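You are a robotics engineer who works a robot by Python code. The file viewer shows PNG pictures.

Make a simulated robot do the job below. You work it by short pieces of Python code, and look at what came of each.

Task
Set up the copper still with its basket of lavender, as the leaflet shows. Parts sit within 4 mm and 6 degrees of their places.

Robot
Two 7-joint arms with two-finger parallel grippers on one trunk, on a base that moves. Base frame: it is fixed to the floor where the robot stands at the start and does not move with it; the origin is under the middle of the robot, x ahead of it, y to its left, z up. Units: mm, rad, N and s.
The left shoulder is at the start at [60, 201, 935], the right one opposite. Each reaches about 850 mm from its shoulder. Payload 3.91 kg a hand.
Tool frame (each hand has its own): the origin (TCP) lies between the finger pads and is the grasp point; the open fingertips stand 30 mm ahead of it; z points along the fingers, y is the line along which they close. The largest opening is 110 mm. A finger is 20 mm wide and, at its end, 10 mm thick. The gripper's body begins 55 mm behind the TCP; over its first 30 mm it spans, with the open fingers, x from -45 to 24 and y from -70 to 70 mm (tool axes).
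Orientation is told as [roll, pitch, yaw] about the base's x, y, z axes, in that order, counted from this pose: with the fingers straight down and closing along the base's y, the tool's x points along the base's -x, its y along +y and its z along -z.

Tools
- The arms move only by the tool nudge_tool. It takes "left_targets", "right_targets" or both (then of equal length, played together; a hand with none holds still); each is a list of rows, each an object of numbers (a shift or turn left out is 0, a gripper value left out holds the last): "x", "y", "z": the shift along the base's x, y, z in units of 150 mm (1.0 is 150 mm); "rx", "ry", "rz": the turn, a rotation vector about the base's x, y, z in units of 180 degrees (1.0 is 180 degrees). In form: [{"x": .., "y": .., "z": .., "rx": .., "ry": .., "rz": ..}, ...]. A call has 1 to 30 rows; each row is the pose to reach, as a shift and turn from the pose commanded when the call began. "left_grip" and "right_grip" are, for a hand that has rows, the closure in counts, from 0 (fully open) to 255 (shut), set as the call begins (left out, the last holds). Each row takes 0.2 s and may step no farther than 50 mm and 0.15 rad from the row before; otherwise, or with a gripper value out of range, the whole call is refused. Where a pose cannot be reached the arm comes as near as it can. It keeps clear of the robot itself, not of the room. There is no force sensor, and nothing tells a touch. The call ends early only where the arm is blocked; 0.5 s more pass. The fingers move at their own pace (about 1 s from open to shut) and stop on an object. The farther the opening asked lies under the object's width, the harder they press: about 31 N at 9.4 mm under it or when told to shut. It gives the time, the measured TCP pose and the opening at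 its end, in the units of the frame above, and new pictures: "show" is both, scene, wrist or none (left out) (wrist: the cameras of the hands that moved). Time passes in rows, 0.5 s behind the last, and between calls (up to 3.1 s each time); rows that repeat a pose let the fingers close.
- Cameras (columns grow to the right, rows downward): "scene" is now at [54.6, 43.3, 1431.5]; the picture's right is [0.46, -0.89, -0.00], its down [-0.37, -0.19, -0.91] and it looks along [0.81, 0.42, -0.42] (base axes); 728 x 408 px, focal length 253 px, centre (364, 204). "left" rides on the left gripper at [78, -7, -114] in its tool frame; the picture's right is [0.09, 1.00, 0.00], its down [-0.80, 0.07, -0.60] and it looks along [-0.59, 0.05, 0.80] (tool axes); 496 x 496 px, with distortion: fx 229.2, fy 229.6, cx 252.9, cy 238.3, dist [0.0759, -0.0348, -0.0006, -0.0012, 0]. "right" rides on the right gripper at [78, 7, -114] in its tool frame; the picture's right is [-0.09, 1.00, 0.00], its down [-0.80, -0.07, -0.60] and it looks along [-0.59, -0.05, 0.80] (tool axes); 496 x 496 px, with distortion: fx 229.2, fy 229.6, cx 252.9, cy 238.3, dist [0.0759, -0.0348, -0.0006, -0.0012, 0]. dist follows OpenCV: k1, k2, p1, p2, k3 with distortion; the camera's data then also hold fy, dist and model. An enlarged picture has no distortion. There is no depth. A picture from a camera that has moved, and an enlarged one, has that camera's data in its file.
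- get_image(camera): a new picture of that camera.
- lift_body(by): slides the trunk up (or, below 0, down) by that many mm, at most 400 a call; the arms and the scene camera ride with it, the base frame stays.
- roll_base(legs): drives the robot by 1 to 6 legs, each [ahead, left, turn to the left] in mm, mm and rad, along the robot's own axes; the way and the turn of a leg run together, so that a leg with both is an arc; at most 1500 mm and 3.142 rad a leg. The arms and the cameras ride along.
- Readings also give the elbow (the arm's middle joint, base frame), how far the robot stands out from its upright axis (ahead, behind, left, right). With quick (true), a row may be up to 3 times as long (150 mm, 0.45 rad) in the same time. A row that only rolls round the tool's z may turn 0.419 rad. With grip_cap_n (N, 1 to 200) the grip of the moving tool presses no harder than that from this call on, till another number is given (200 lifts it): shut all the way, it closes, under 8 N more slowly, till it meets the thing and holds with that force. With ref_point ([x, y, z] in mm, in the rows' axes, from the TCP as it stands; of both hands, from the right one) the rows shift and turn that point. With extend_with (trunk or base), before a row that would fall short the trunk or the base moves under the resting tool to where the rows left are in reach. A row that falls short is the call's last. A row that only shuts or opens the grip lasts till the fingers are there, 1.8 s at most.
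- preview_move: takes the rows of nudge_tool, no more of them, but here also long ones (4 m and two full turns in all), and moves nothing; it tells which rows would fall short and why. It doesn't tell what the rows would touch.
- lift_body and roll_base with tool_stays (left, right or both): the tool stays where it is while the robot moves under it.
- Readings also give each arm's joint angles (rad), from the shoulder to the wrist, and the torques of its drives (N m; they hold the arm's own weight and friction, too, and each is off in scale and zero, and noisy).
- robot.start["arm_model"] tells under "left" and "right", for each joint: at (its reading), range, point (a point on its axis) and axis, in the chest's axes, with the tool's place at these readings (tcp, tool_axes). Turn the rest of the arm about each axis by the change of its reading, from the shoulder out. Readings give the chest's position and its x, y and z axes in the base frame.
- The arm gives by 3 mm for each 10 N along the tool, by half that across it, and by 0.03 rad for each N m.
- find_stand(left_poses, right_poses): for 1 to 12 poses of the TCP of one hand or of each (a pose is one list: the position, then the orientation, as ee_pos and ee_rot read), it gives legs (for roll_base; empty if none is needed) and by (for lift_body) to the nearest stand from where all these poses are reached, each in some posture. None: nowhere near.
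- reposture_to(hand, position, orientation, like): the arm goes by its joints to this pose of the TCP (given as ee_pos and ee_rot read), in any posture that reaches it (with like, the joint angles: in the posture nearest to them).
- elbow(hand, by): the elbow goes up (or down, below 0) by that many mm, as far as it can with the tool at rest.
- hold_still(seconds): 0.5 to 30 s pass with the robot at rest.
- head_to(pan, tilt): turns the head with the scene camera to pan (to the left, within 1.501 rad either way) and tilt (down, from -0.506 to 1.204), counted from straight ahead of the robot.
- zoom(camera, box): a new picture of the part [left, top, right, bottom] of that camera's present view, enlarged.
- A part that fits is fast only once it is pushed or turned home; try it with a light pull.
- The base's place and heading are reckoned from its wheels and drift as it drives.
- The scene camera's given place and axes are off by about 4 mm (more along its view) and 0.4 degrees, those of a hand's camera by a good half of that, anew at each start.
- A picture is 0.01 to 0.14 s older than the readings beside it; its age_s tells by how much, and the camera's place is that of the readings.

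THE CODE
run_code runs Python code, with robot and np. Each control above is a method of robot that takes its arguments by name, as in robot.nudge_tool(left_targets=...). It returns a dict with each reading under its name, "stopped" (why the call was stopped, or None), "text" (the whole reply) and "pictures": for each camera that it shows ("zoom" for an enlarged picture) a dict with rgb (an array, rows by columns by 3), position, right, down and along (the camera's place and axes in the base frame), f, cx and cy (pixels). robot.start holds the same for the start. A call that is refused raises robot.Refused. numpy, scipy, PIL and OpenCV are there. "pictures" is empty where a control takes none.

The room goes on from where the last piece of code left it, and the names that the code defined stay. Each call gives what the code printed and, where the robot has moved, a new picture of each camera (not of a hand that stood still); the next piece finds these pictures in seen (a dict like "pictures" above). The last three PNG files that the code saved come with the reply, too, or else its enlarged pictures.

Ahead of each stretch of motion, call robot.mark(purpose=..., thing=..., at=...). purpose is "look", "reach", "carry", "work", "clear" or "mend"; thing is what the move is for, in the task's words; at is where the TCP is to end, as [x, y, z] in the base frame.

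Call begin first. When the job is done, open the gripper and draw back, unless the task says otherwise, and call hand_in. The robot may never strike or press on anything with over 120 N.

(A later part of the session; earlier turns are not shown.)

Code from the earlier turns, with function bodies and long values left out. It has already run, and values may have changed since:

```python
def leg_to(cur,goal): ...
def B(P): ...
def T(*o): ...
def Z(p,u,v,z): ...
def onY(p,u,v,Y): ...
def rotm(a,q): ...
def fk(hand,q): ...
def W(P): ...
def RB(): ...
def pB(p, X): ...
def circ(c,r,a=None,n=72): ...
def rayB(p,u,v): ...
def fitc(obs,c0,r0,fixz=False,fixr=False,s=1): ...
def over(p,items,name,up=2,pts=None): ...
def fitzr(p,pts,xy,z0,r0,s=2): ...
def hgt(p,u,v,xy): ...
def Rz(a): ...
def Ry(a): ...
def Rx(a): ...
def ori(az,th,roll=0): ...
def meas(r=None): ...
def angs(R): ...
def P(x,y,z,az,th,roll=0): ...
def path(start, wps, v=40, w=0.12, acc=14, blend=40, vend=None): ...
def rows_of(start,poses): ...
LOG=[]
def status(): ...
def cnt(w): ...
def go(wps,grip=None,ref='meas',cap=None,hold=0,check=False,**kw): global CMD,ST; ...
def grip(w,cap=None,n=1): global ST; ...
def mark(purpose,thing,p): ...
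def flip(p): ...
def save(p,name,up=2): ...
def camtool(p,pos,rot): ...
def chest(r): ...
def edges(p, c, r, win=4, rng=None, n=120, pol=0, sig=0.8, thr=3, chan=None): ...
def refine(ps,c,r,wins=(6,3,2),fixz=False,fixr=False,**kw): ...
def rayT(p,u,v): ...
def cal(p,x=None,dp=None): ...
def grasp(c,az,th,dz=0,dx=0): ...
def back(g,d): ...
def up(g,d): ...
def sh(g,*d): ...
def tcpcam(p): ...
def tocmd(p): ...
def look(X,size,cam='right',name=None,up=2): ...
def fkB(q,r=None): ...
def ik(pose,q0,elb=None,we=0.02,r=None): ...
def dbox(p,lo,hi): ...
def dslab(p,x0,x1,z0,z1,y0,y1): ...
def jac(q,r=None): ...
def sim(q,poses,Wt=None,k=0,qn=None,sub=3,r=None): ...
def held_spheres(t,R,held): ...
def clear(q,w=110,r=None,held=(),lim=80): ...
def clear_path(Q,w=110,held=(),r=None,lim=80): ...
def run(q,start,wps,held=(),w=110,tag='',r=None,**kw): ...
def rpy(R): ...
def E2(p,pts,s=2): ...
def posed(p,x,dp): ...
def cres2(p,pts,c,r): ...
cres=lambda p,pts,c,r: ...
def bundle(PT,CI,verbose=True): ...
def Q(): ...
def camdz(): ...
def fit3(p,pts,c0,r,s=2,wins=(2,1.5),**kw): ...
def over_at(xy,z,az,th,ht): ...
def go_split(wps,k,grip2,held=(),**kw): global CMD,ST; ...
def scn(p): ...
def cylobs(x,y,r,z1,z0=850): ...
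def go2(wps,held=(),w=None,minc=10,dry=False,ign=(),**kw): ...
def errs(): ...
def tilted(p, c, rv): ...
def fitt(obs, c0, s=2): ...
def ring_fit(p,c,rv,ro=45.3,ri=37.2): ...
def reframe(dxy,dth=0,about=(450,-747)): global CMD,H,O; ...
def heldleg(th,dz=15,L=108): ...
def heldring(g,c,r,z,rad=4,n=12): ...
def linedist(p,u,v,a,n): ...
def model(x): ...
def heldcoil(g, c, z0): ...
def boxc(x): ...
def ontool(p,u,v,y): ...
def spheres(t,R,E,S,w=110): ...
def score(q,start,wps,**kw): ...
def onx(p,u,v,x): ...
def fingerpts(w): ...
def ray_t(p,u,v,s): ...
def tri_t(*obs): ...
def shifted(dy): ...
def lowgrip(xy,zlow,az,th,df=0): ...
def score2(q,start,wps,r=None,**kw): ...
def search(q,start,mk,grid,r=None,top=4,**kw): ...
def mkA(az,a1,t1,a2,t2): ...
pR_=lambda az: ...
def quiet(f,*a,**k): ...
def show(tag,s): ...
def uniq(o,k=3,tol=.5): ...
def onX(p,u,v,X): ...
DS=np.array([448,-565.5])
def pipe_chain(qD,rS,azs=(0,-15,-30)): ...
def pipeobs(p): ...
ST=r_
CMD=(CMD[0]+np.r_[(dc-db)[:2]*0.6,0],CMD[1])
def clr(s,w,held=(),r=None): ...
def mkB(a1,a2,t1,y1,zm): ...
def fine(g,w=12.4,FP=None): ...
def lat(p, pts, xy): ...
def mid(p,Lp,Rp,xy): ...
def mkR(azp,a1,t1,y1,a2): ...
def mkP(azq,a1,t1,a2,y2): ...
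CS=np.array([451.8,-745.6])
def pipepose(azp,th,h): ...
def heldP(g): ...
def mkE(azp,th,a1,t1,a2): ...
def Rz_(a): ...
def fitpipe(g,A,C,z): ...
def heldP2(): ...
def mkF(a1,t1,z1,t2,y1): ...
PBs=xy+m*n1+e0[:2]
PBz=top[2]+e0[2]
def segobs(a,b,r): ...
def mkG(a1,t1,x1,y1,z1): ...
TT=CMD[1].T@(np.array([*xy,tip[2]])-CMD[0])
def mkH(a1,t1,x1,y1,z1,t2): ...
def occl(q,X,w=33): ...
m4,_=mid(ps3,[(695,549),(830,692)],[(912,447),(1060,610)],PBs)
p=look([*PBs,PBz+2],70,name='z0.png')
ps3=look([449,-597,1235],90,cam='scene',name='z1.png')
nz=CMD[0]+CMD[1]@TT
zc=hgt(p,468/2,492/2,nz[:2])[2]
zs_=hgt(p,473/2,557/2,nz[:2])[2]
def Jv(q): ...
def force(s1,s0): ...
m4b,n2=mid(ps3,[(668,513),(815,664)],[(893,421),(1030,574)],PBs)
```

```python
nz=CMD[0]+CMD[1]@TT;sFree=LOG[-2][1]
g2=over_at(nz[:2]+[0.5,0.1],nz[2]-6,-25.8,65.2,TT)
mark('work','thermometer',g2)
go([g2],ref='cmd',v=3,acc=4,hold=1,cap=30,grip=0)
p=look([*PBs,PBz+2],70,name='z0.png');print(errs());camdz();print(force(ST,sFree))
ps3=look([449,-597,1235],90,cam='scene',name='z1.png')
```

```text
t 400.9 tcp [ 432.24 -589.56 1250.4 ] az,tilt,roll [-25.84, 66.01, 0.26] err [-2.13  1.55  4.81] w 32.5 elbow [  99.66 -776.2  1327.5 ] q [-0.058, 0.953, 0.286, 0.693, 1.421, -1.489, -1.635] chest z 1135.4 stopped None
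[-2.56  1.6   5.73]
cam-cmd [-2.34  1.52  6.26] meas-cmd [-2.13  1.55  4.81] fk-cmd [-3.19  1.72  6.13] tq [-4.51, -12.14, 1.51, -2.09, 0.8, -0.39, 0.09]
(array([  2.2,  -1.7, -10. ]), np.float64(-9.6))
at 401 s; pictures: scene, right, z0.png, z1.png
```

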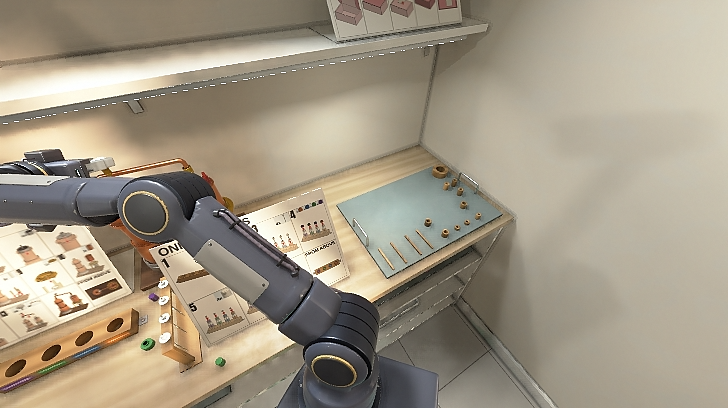

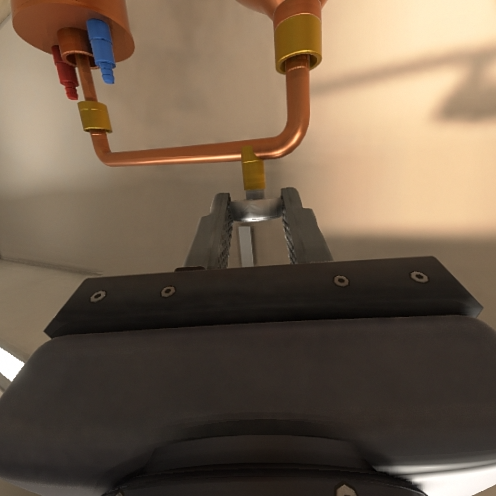

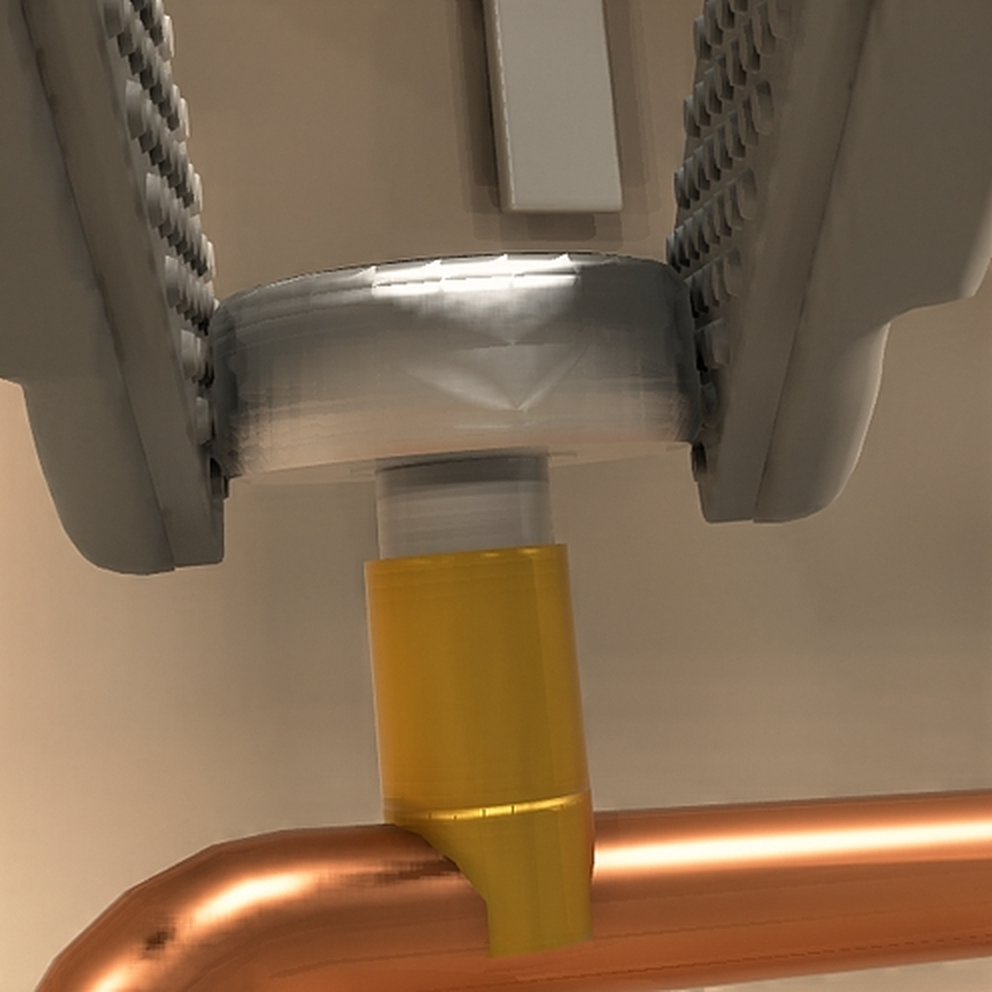

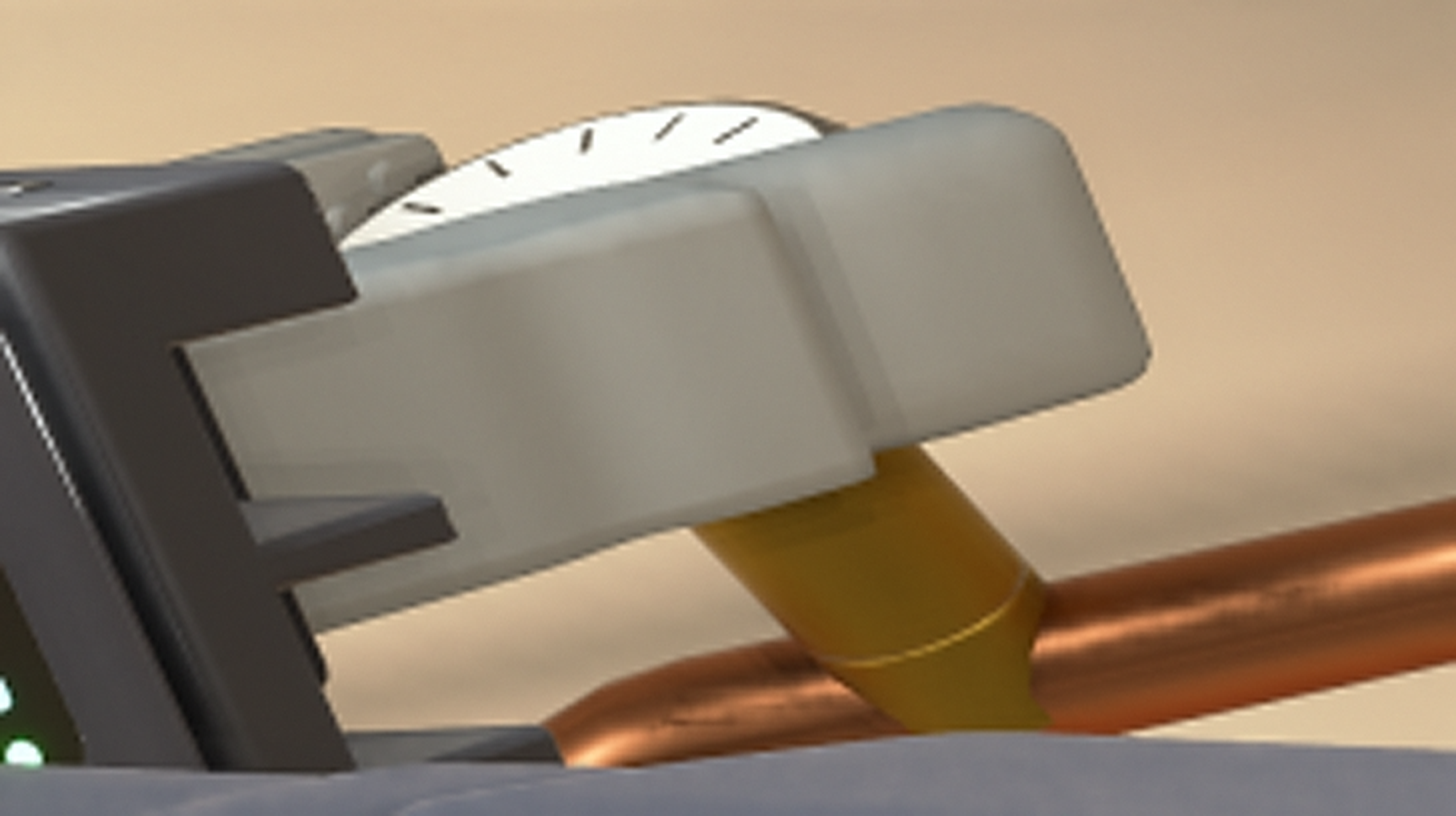

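```python
pl0=look([*DS,1172],70,name='z1.png')
nz=CMD[0]+CMD[1]@TT
g3=over_at(nz[:2]+[-0.3,0.0],nz[2]+8.5,-25.8,66,TT)
mark('work','thermometer',g3)
go([g3],ref='cmd',v=4,acc=4,hold=1)
p=look([*PBs,PBz+2],70,name='z0.png');print(errs());camdz();print(force(ST,sFree))
pl1=look([*DS,1172],70,name='z2.png')
```

```text
t 402.2 tcp [ 432.17 -588.42 1253.9 ] az,tilt,roll [-25.69, 66.18, 0.12] err [-1.42  2.45  0.06] w 32.5 elbow [  98.67 -773.87 1324.7 ] q [-0.061, 0.948, 0.284, 0.689, 1.421, -1.492, -1.644] chest z 1134.6 stopped None
[-1.57  1.28  0.51]
cam-cmd [-1.68  1.15  0.43] meas-cmd [-1.42  2.45  0.06] fk-cmd [-1.59  0.25  1.04] tq [-9.04, -17.51, 1.24, -4.07, -1.21, 0.22, 0.05]
(array([0.7, 1.2, 0.6]), np.float64(0.4))
at 402 s; pictures: scene, z1.png, z0.png, z2.png
```

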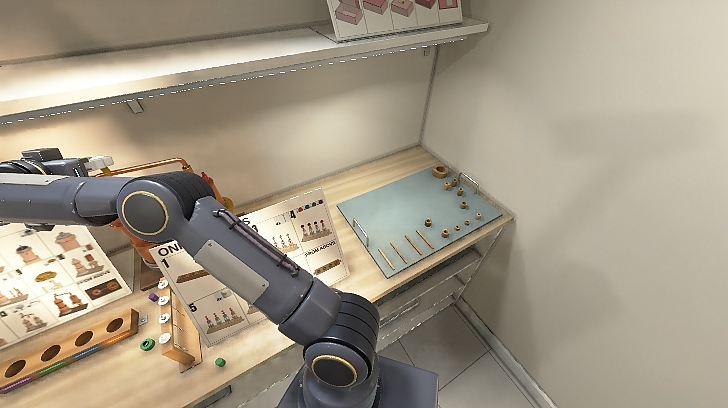

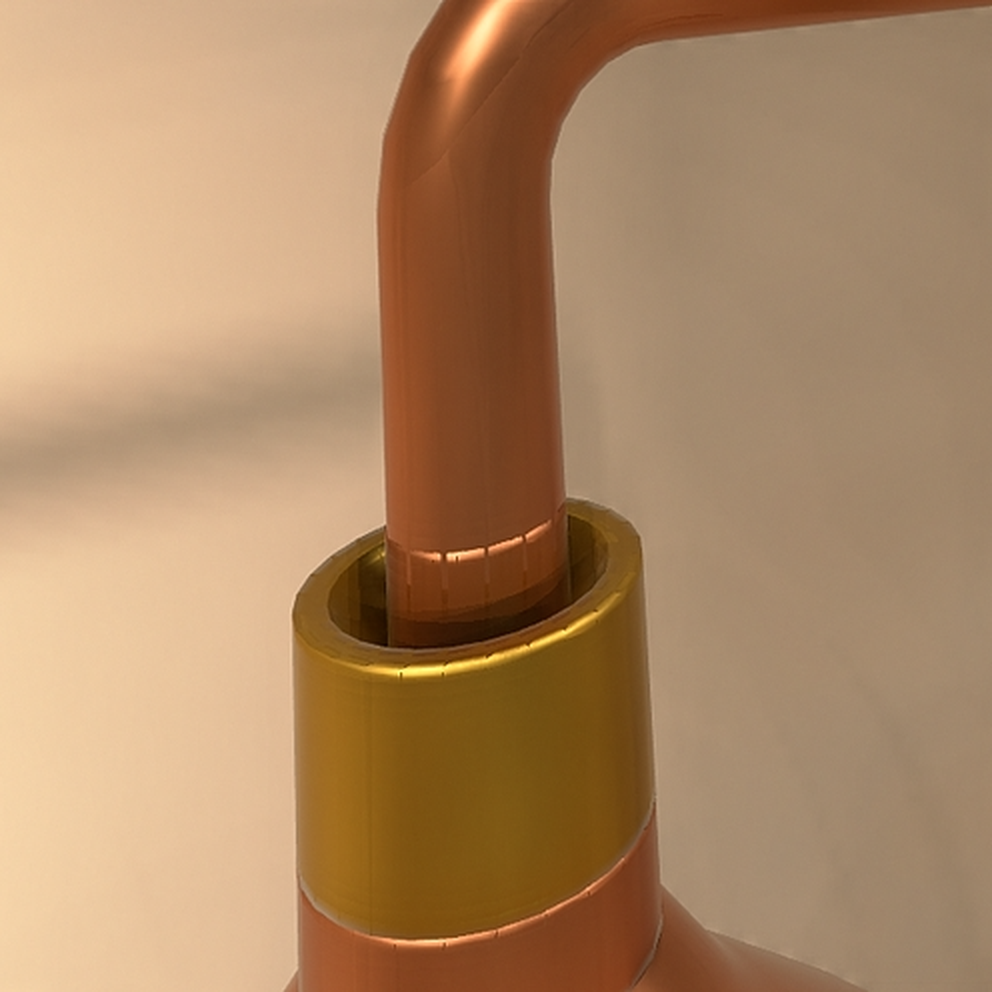

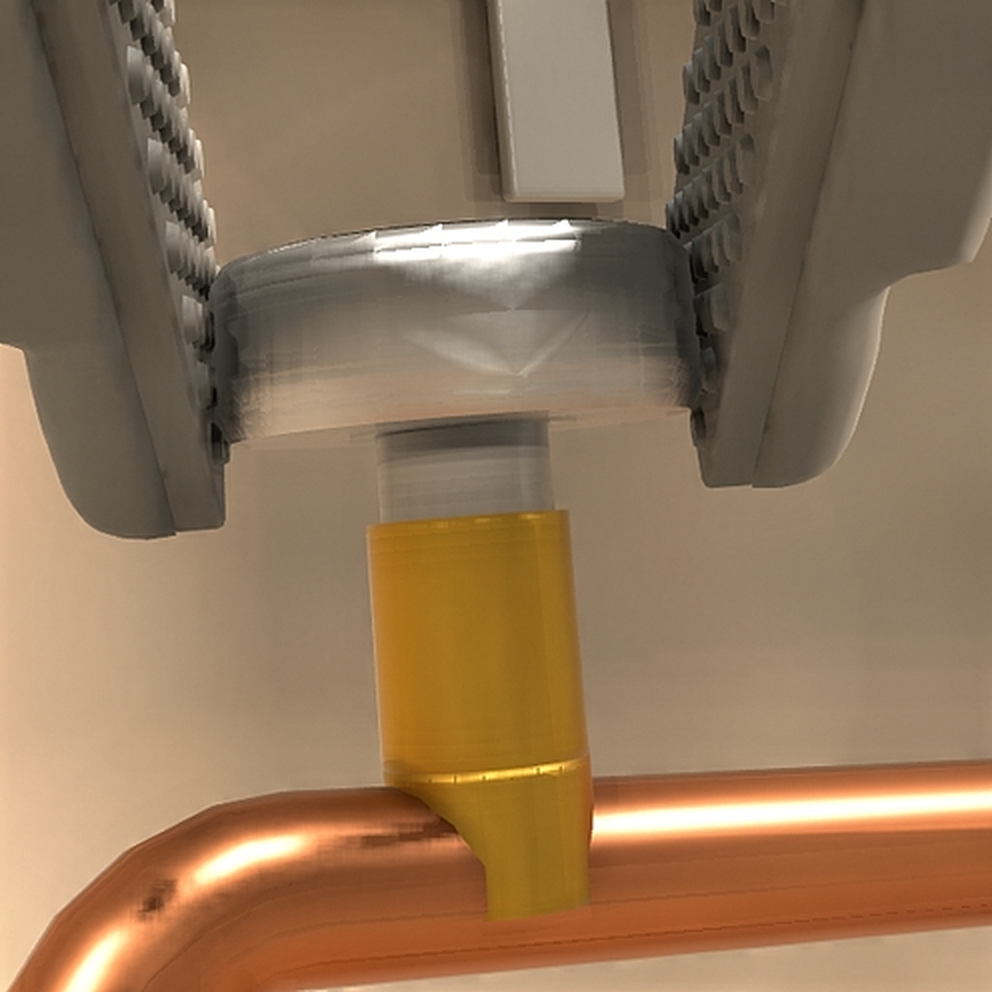

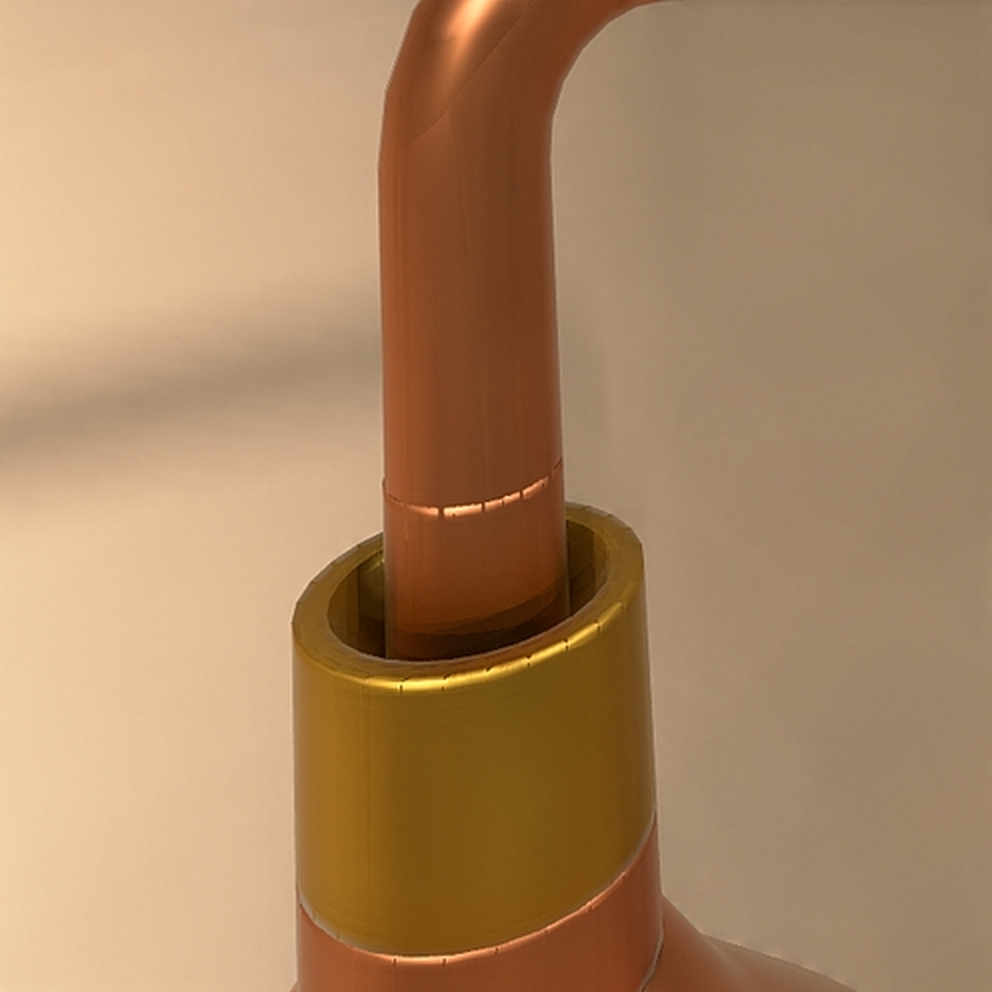

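```python
nz0=g2[0]+g2[1]@TT;print(nz0)
g4=over_at(nz0[:2]+[0.4,0.2],nz0[2]-7.5,-25.8,64.2,TT)
mark('work','pipe',g2)
go([over_at(nz0[:2]+[-0.3,0.1],nz0[2]+4,-25.8,65.9,TT),g4],ref='cmd',v=4,acc=4,blend=1,hold=1)
p=look([*PBs,PBz+2],70,name='z0.png');print(errs());camdz();print(force(ST,sFree))
pl2=look([*DS,1172],70,name='z1.png')
pr2=look([*CS,1172],70,name='z2.png')
```

```text
[ 450.48 -598.57 1207.25]
t 403.6 tcp [ 432.05 -589.34 1249.2 ] az,tilt,roll [-25.88, 66.18, 0.46] err [-3.33  1.86 10.8 ] w 32.5 elbow [  98.61 -774.86 1321.7 ] q [-0.056, 0.955, 0.288, 0.691, 1.419, -1.489, -1.632] chest z 1135.8 stopped None
[-4.22  1.84 12.65]
cam-cmd [-4.29  2.71 13.42] meas-cmd [-3.33  1.86 10.8 ] fk-cmd [-5.03  0.96 13.74] tq [-1.94, -4.98, 2.16, 0.15, 3.38, -0.64, 0.1]
(array([  3.1,  -1.1, -21.5]), np.float64(-21.2))
at 404 s; pictures: scene, right, z0.png, z1.png, z2.png
```

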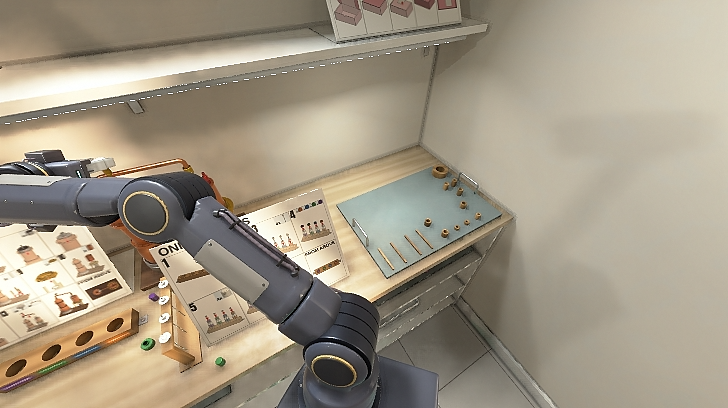

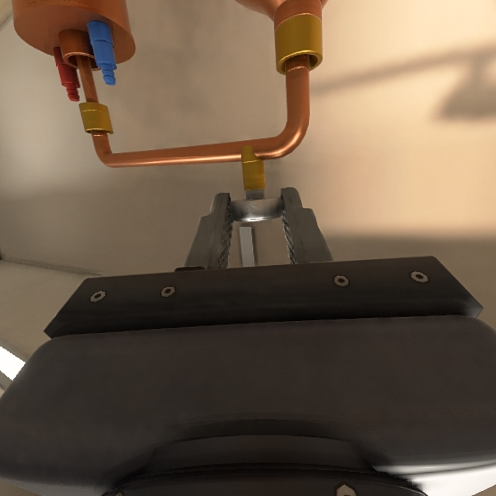

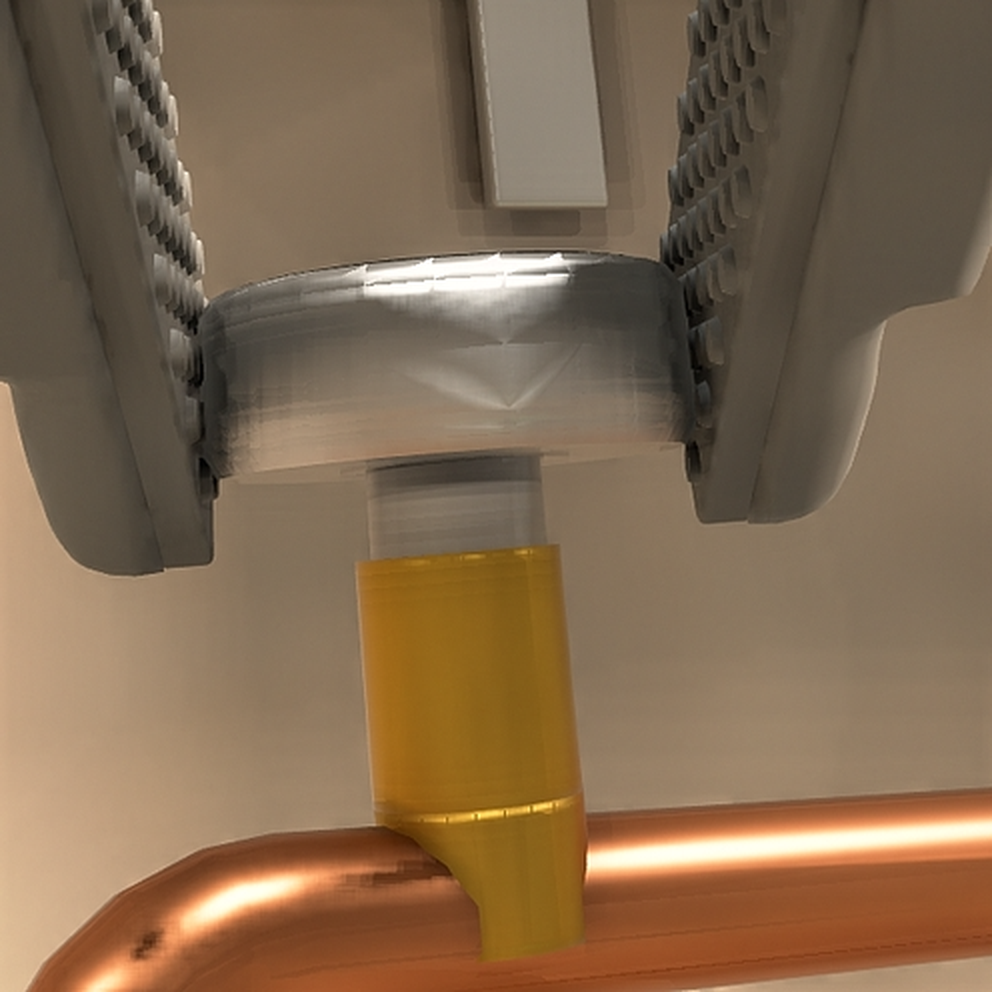

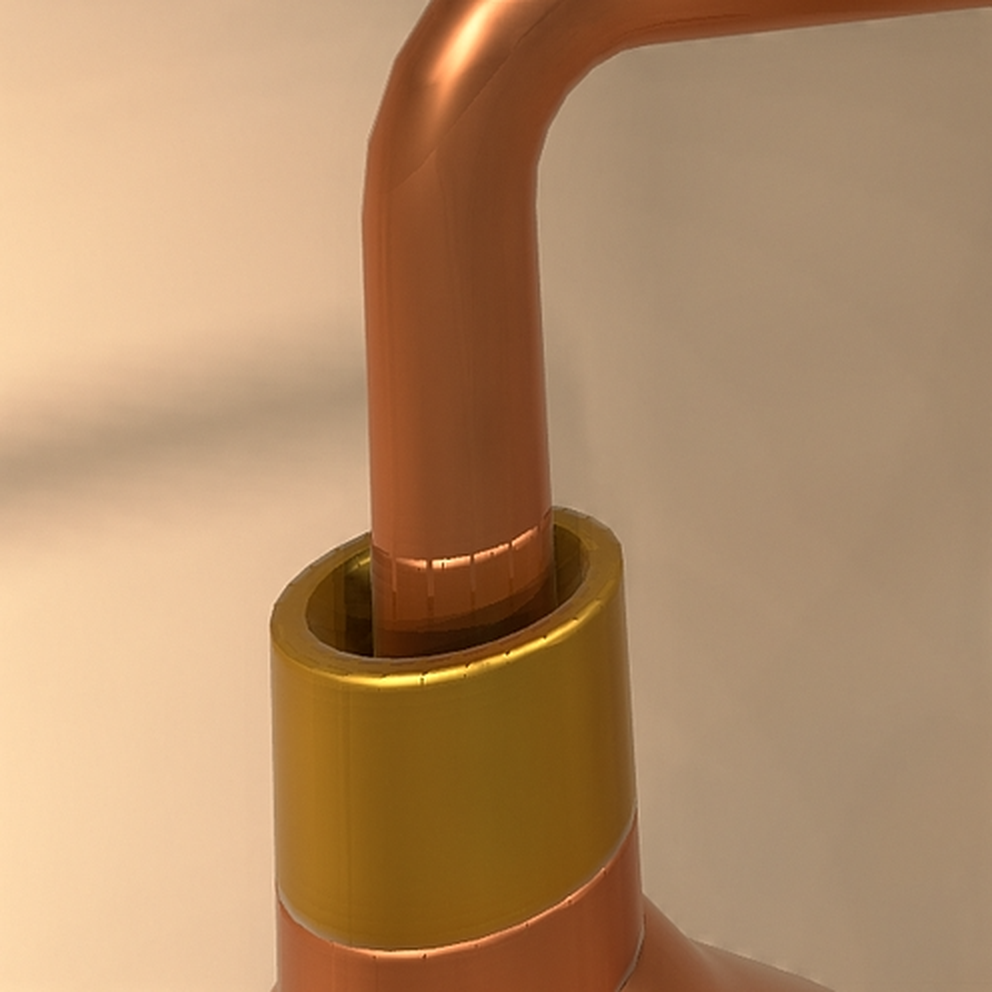

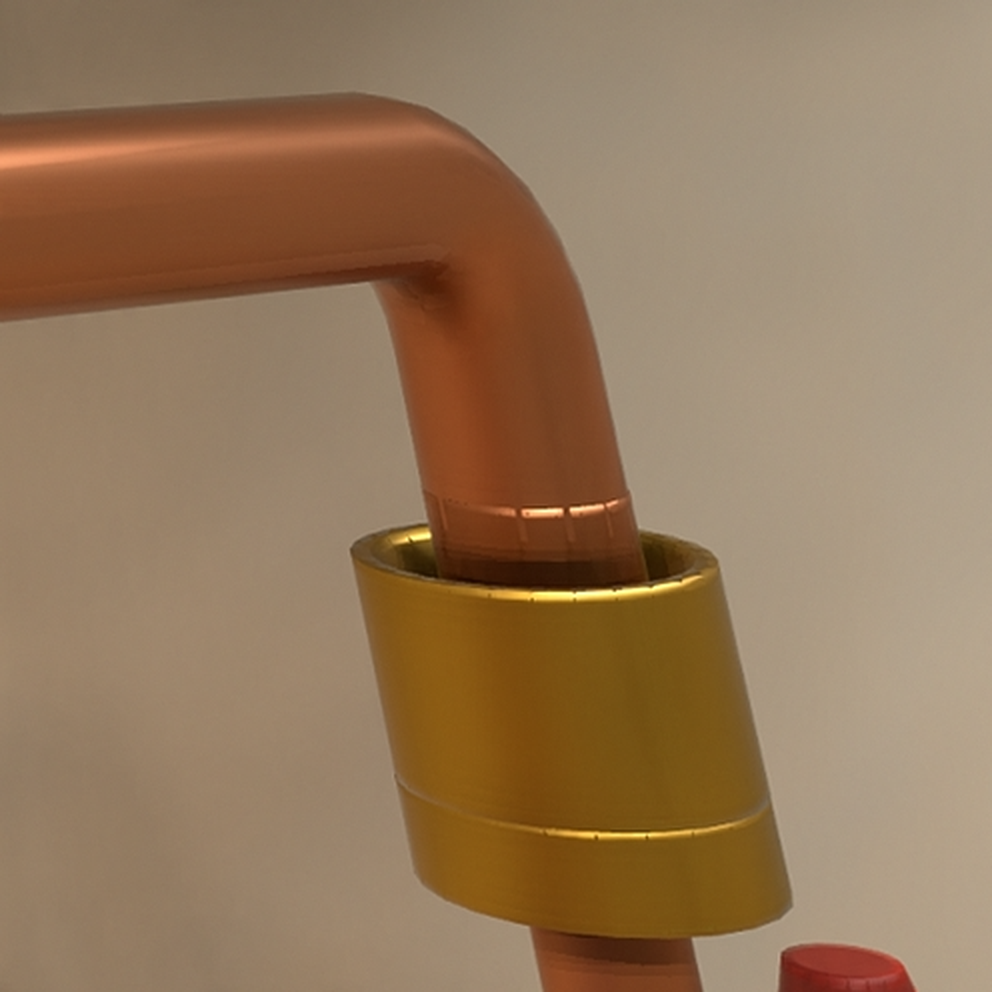

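```python
g5=over_at(nz0[:2]+[1.0,0.3],nz0[2]-14.5,-25.8,63.2,TT)
go([g5],ref='cmd',v=4,acc=4,hold=1)
p=look([*PBs,PBz+2],70,name='z0.png');print(errs());camdz();print(force(ST,sFree))
pl3=look([*DS,1172],70,name='z1.png')
pr3=look([*CS,1172],70,name='z2.png')
```

```text
t 404.7 tcp [ 431.69 -589.38 1249.2 ] az,tilt,roll [-26.03, 65.39, 0.88] err [-4.9   2.01 17.51] w 32.4 elbow [ 101.83 -775.48 1322.4 ] q [-0.051, 0.956, 0.295, 0.686, 1.426, -1.485, -1.63] chest z 1134.1 stopped None
[-5.64  1.29 17.76]
cam-cmd [-4.9   1.4  18.08] meas-cmd [-4.9   2.01 17.51] fk-cmd [-7.12  0.46 17.68] tq [1.91, -0.92, 2.33, 2.0, 5.0, -0.93, -0.01]
(array([  4.6,  -3.4, -29.9]), np.float64(-29.2))
at 405 s; pictures: scene, z0.png, z1.png, z2.png
```

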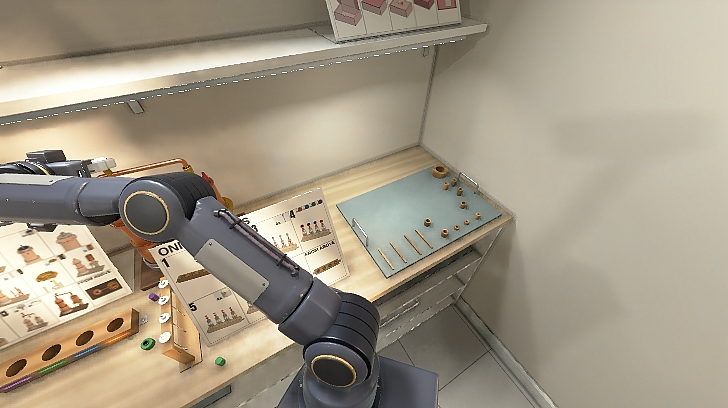

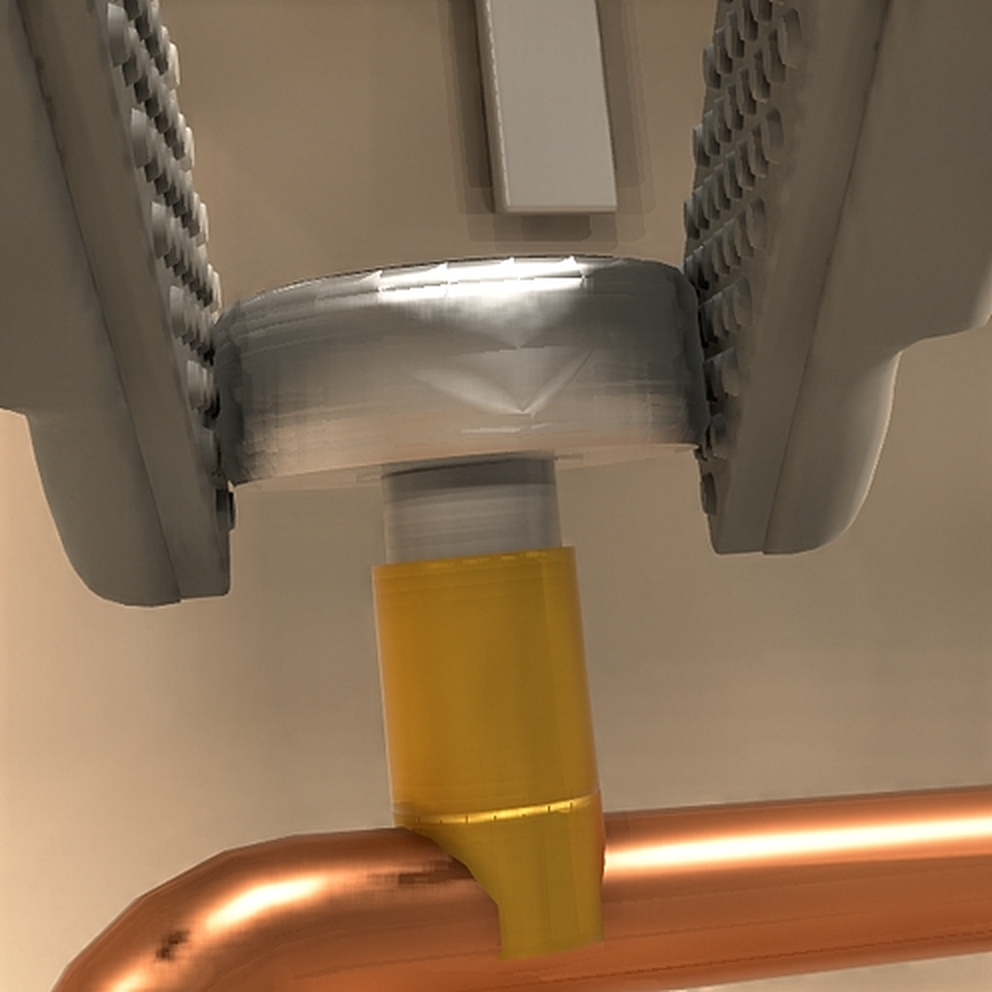

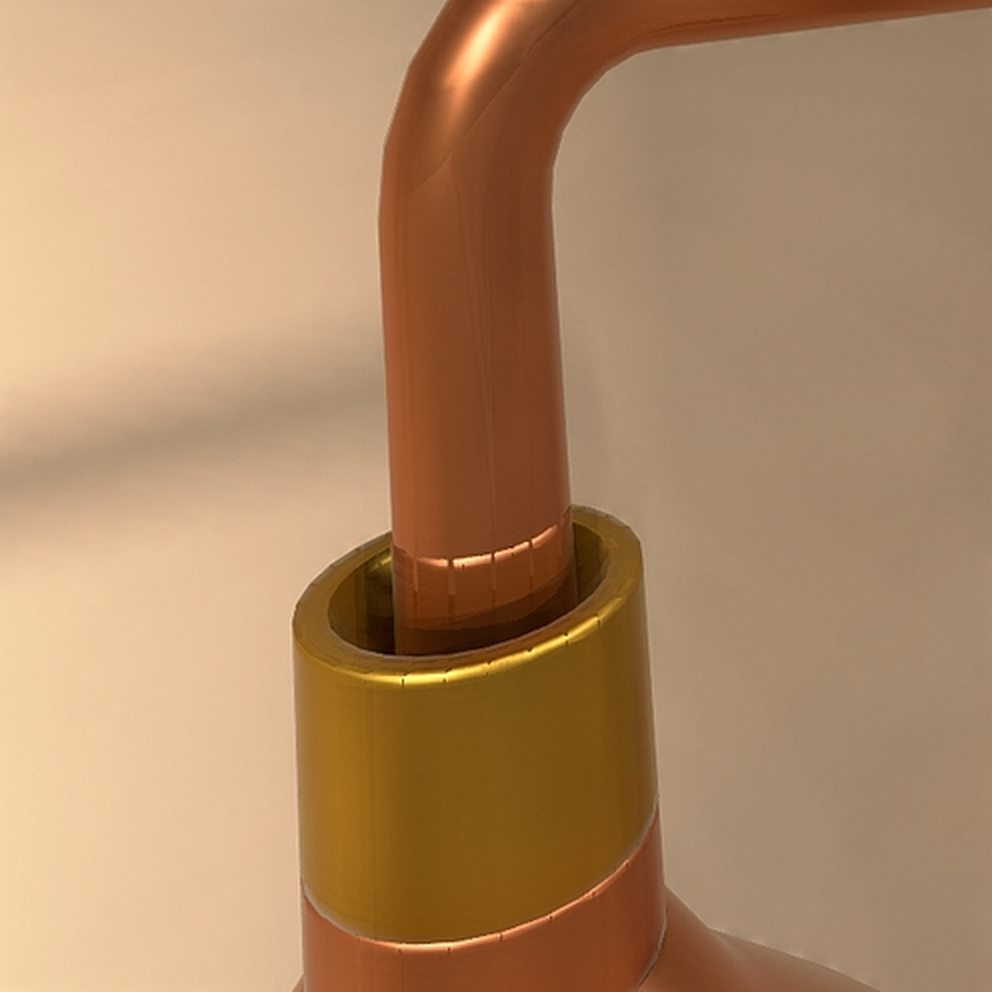

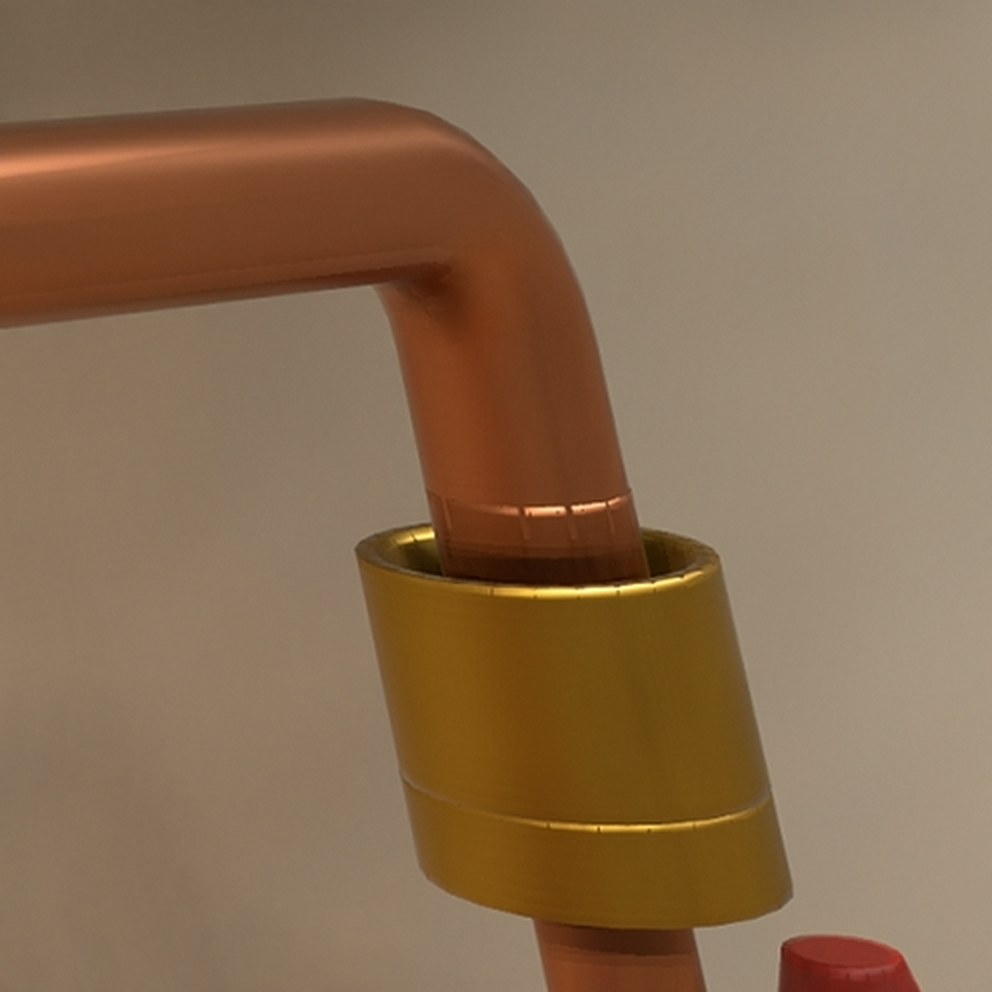

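```python
g6=over_at(nz0[:2]+[-0.3,0.0],nz0[2]+2.6,-25.8,66,TT)
mark('clear','thermometer',back(g6,50))
go([g6],ref='cmd',v=6,acc=5,hold=1)
p=look([*PBs,PBz+2],70,name='z0.png');print(errs());camdz();print(force(ST,sFree))
pl4=look([*DS,1172],70,name='z1.png')
```

```text
t 406.0 tcp [ 432.29 -587.65 1249.  ] az,tilt,roll [-25.84, 66.06, 0.0] err [-1.3   3.22  1.06] w 32.3 elbow [  99.45 -776.26 1323.  ] q [-0.059, 0.953, 0.284, 0.696, 1.419, -1.491, -1.634] chest z 1134.2 stopped None
[-1.66  2.24  1.72]
cam-cmd [-1.55  3.1   2.36] meas-cmd [-1.3   3.22  1.06] fk-cmd [-2.14  0.39  1.74] tq [-7.93, -16.8, 1.84, -3.62, -0.62, 0.12, 0.0]
(array([ 0.6,  0.3, -1.4]), np.float64(-1.4))
at 406 s; pictures: scene, z0.png, z1.png
```

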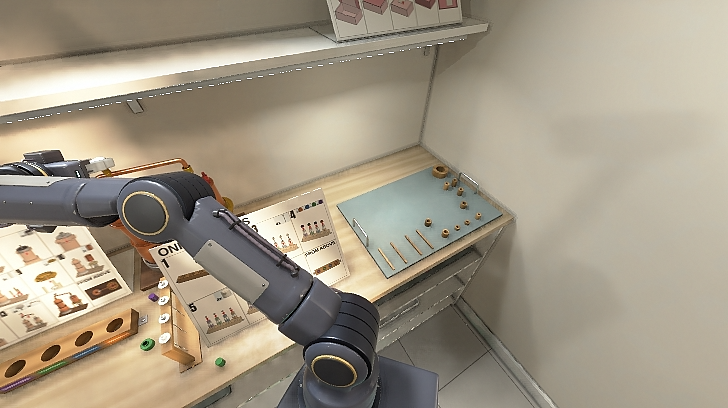

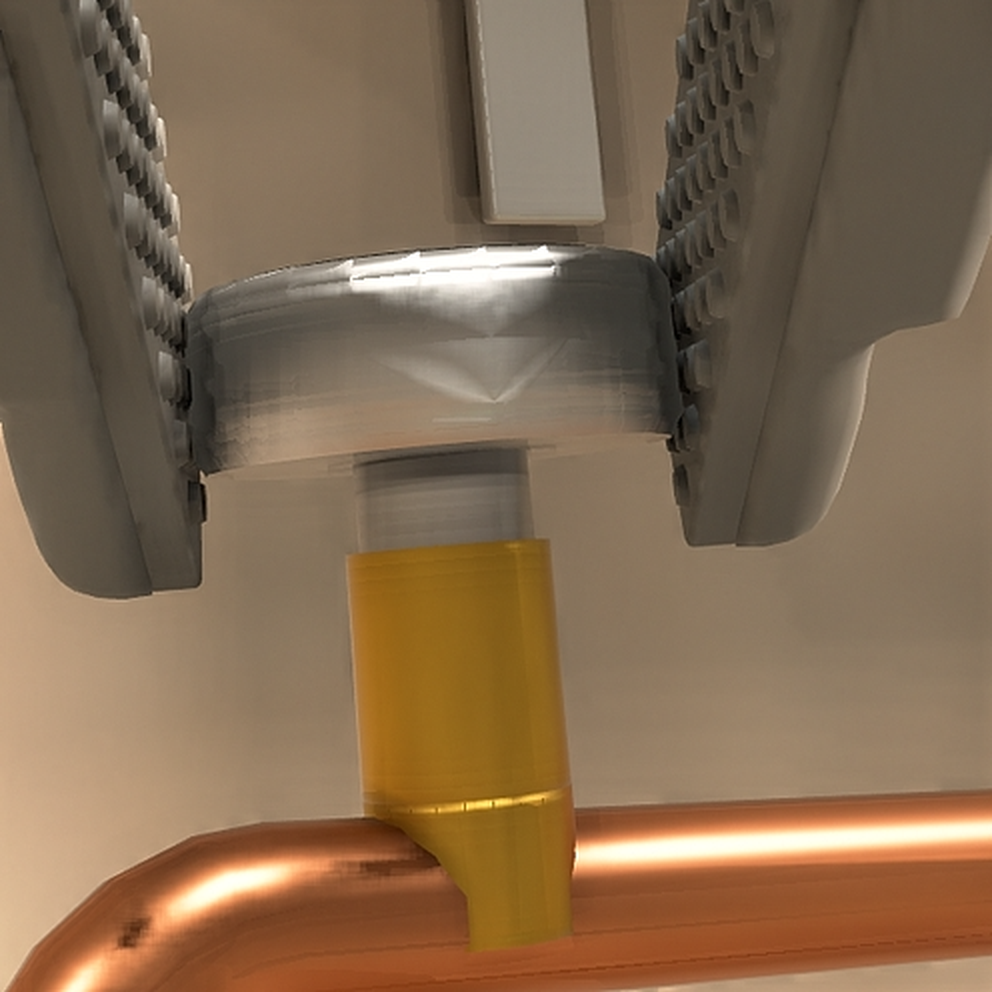

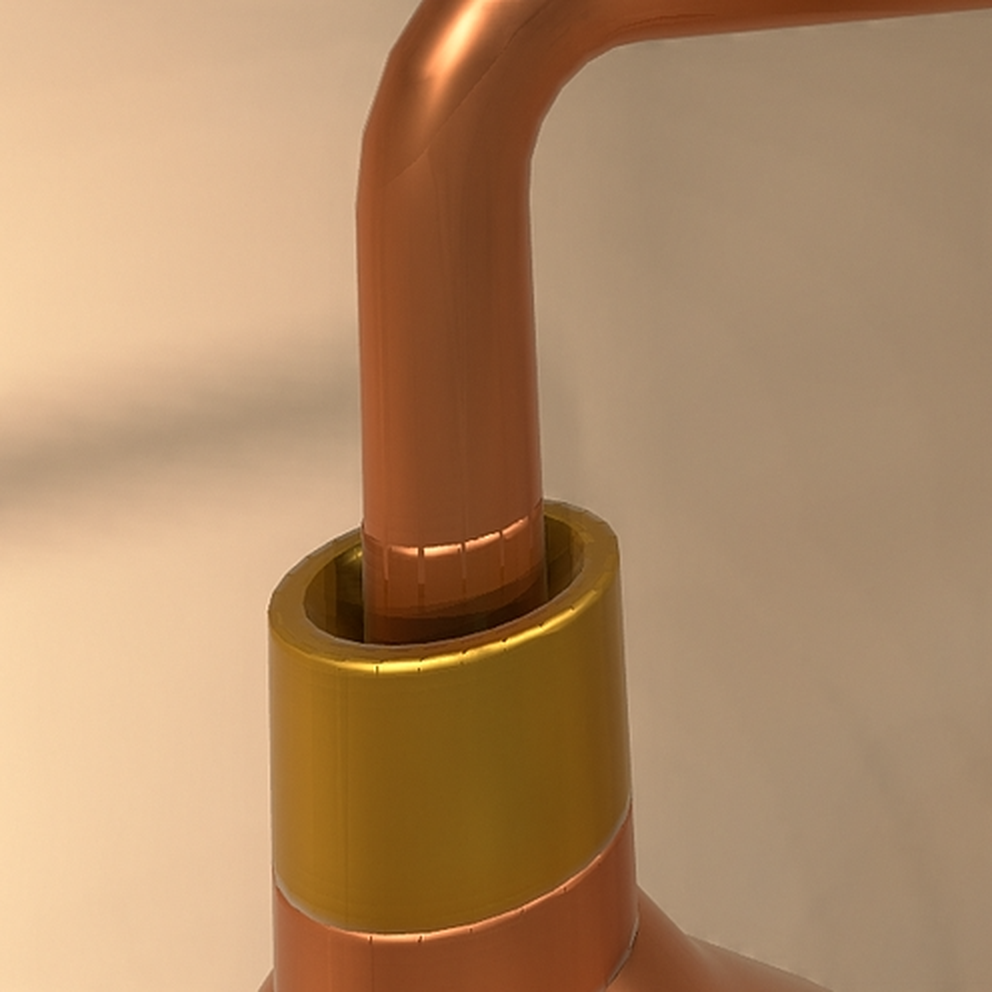

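```python
go([up(CMD,1)],ref='cmd',grip=62,hold=2)
p=look([*PBs,PBz+2],80,name='z0.png');print(errs())
pl5=look([*DS,1172],70,name='z1.png')
pr5=look([*CS,1145],110,name='z2.png')
```

```text
t 407.4 tcp [ 431.   -587.85 1249.3 ] az,tilt,roll [-25.88, 66.23, -0.07] err [-2.59  3.02  0.36] w 62.2 elbow [  99.19 -778.08 1325.2 ] q [-0.059, 0.953, 0.284, 0.696, 1.419, -1.492, -1.635] chest z 1134.4 stopped None
[-2.36  1.92  1.05]
at 407 s; pictures: scene, right, z0.png, z1.png, z2.png
```

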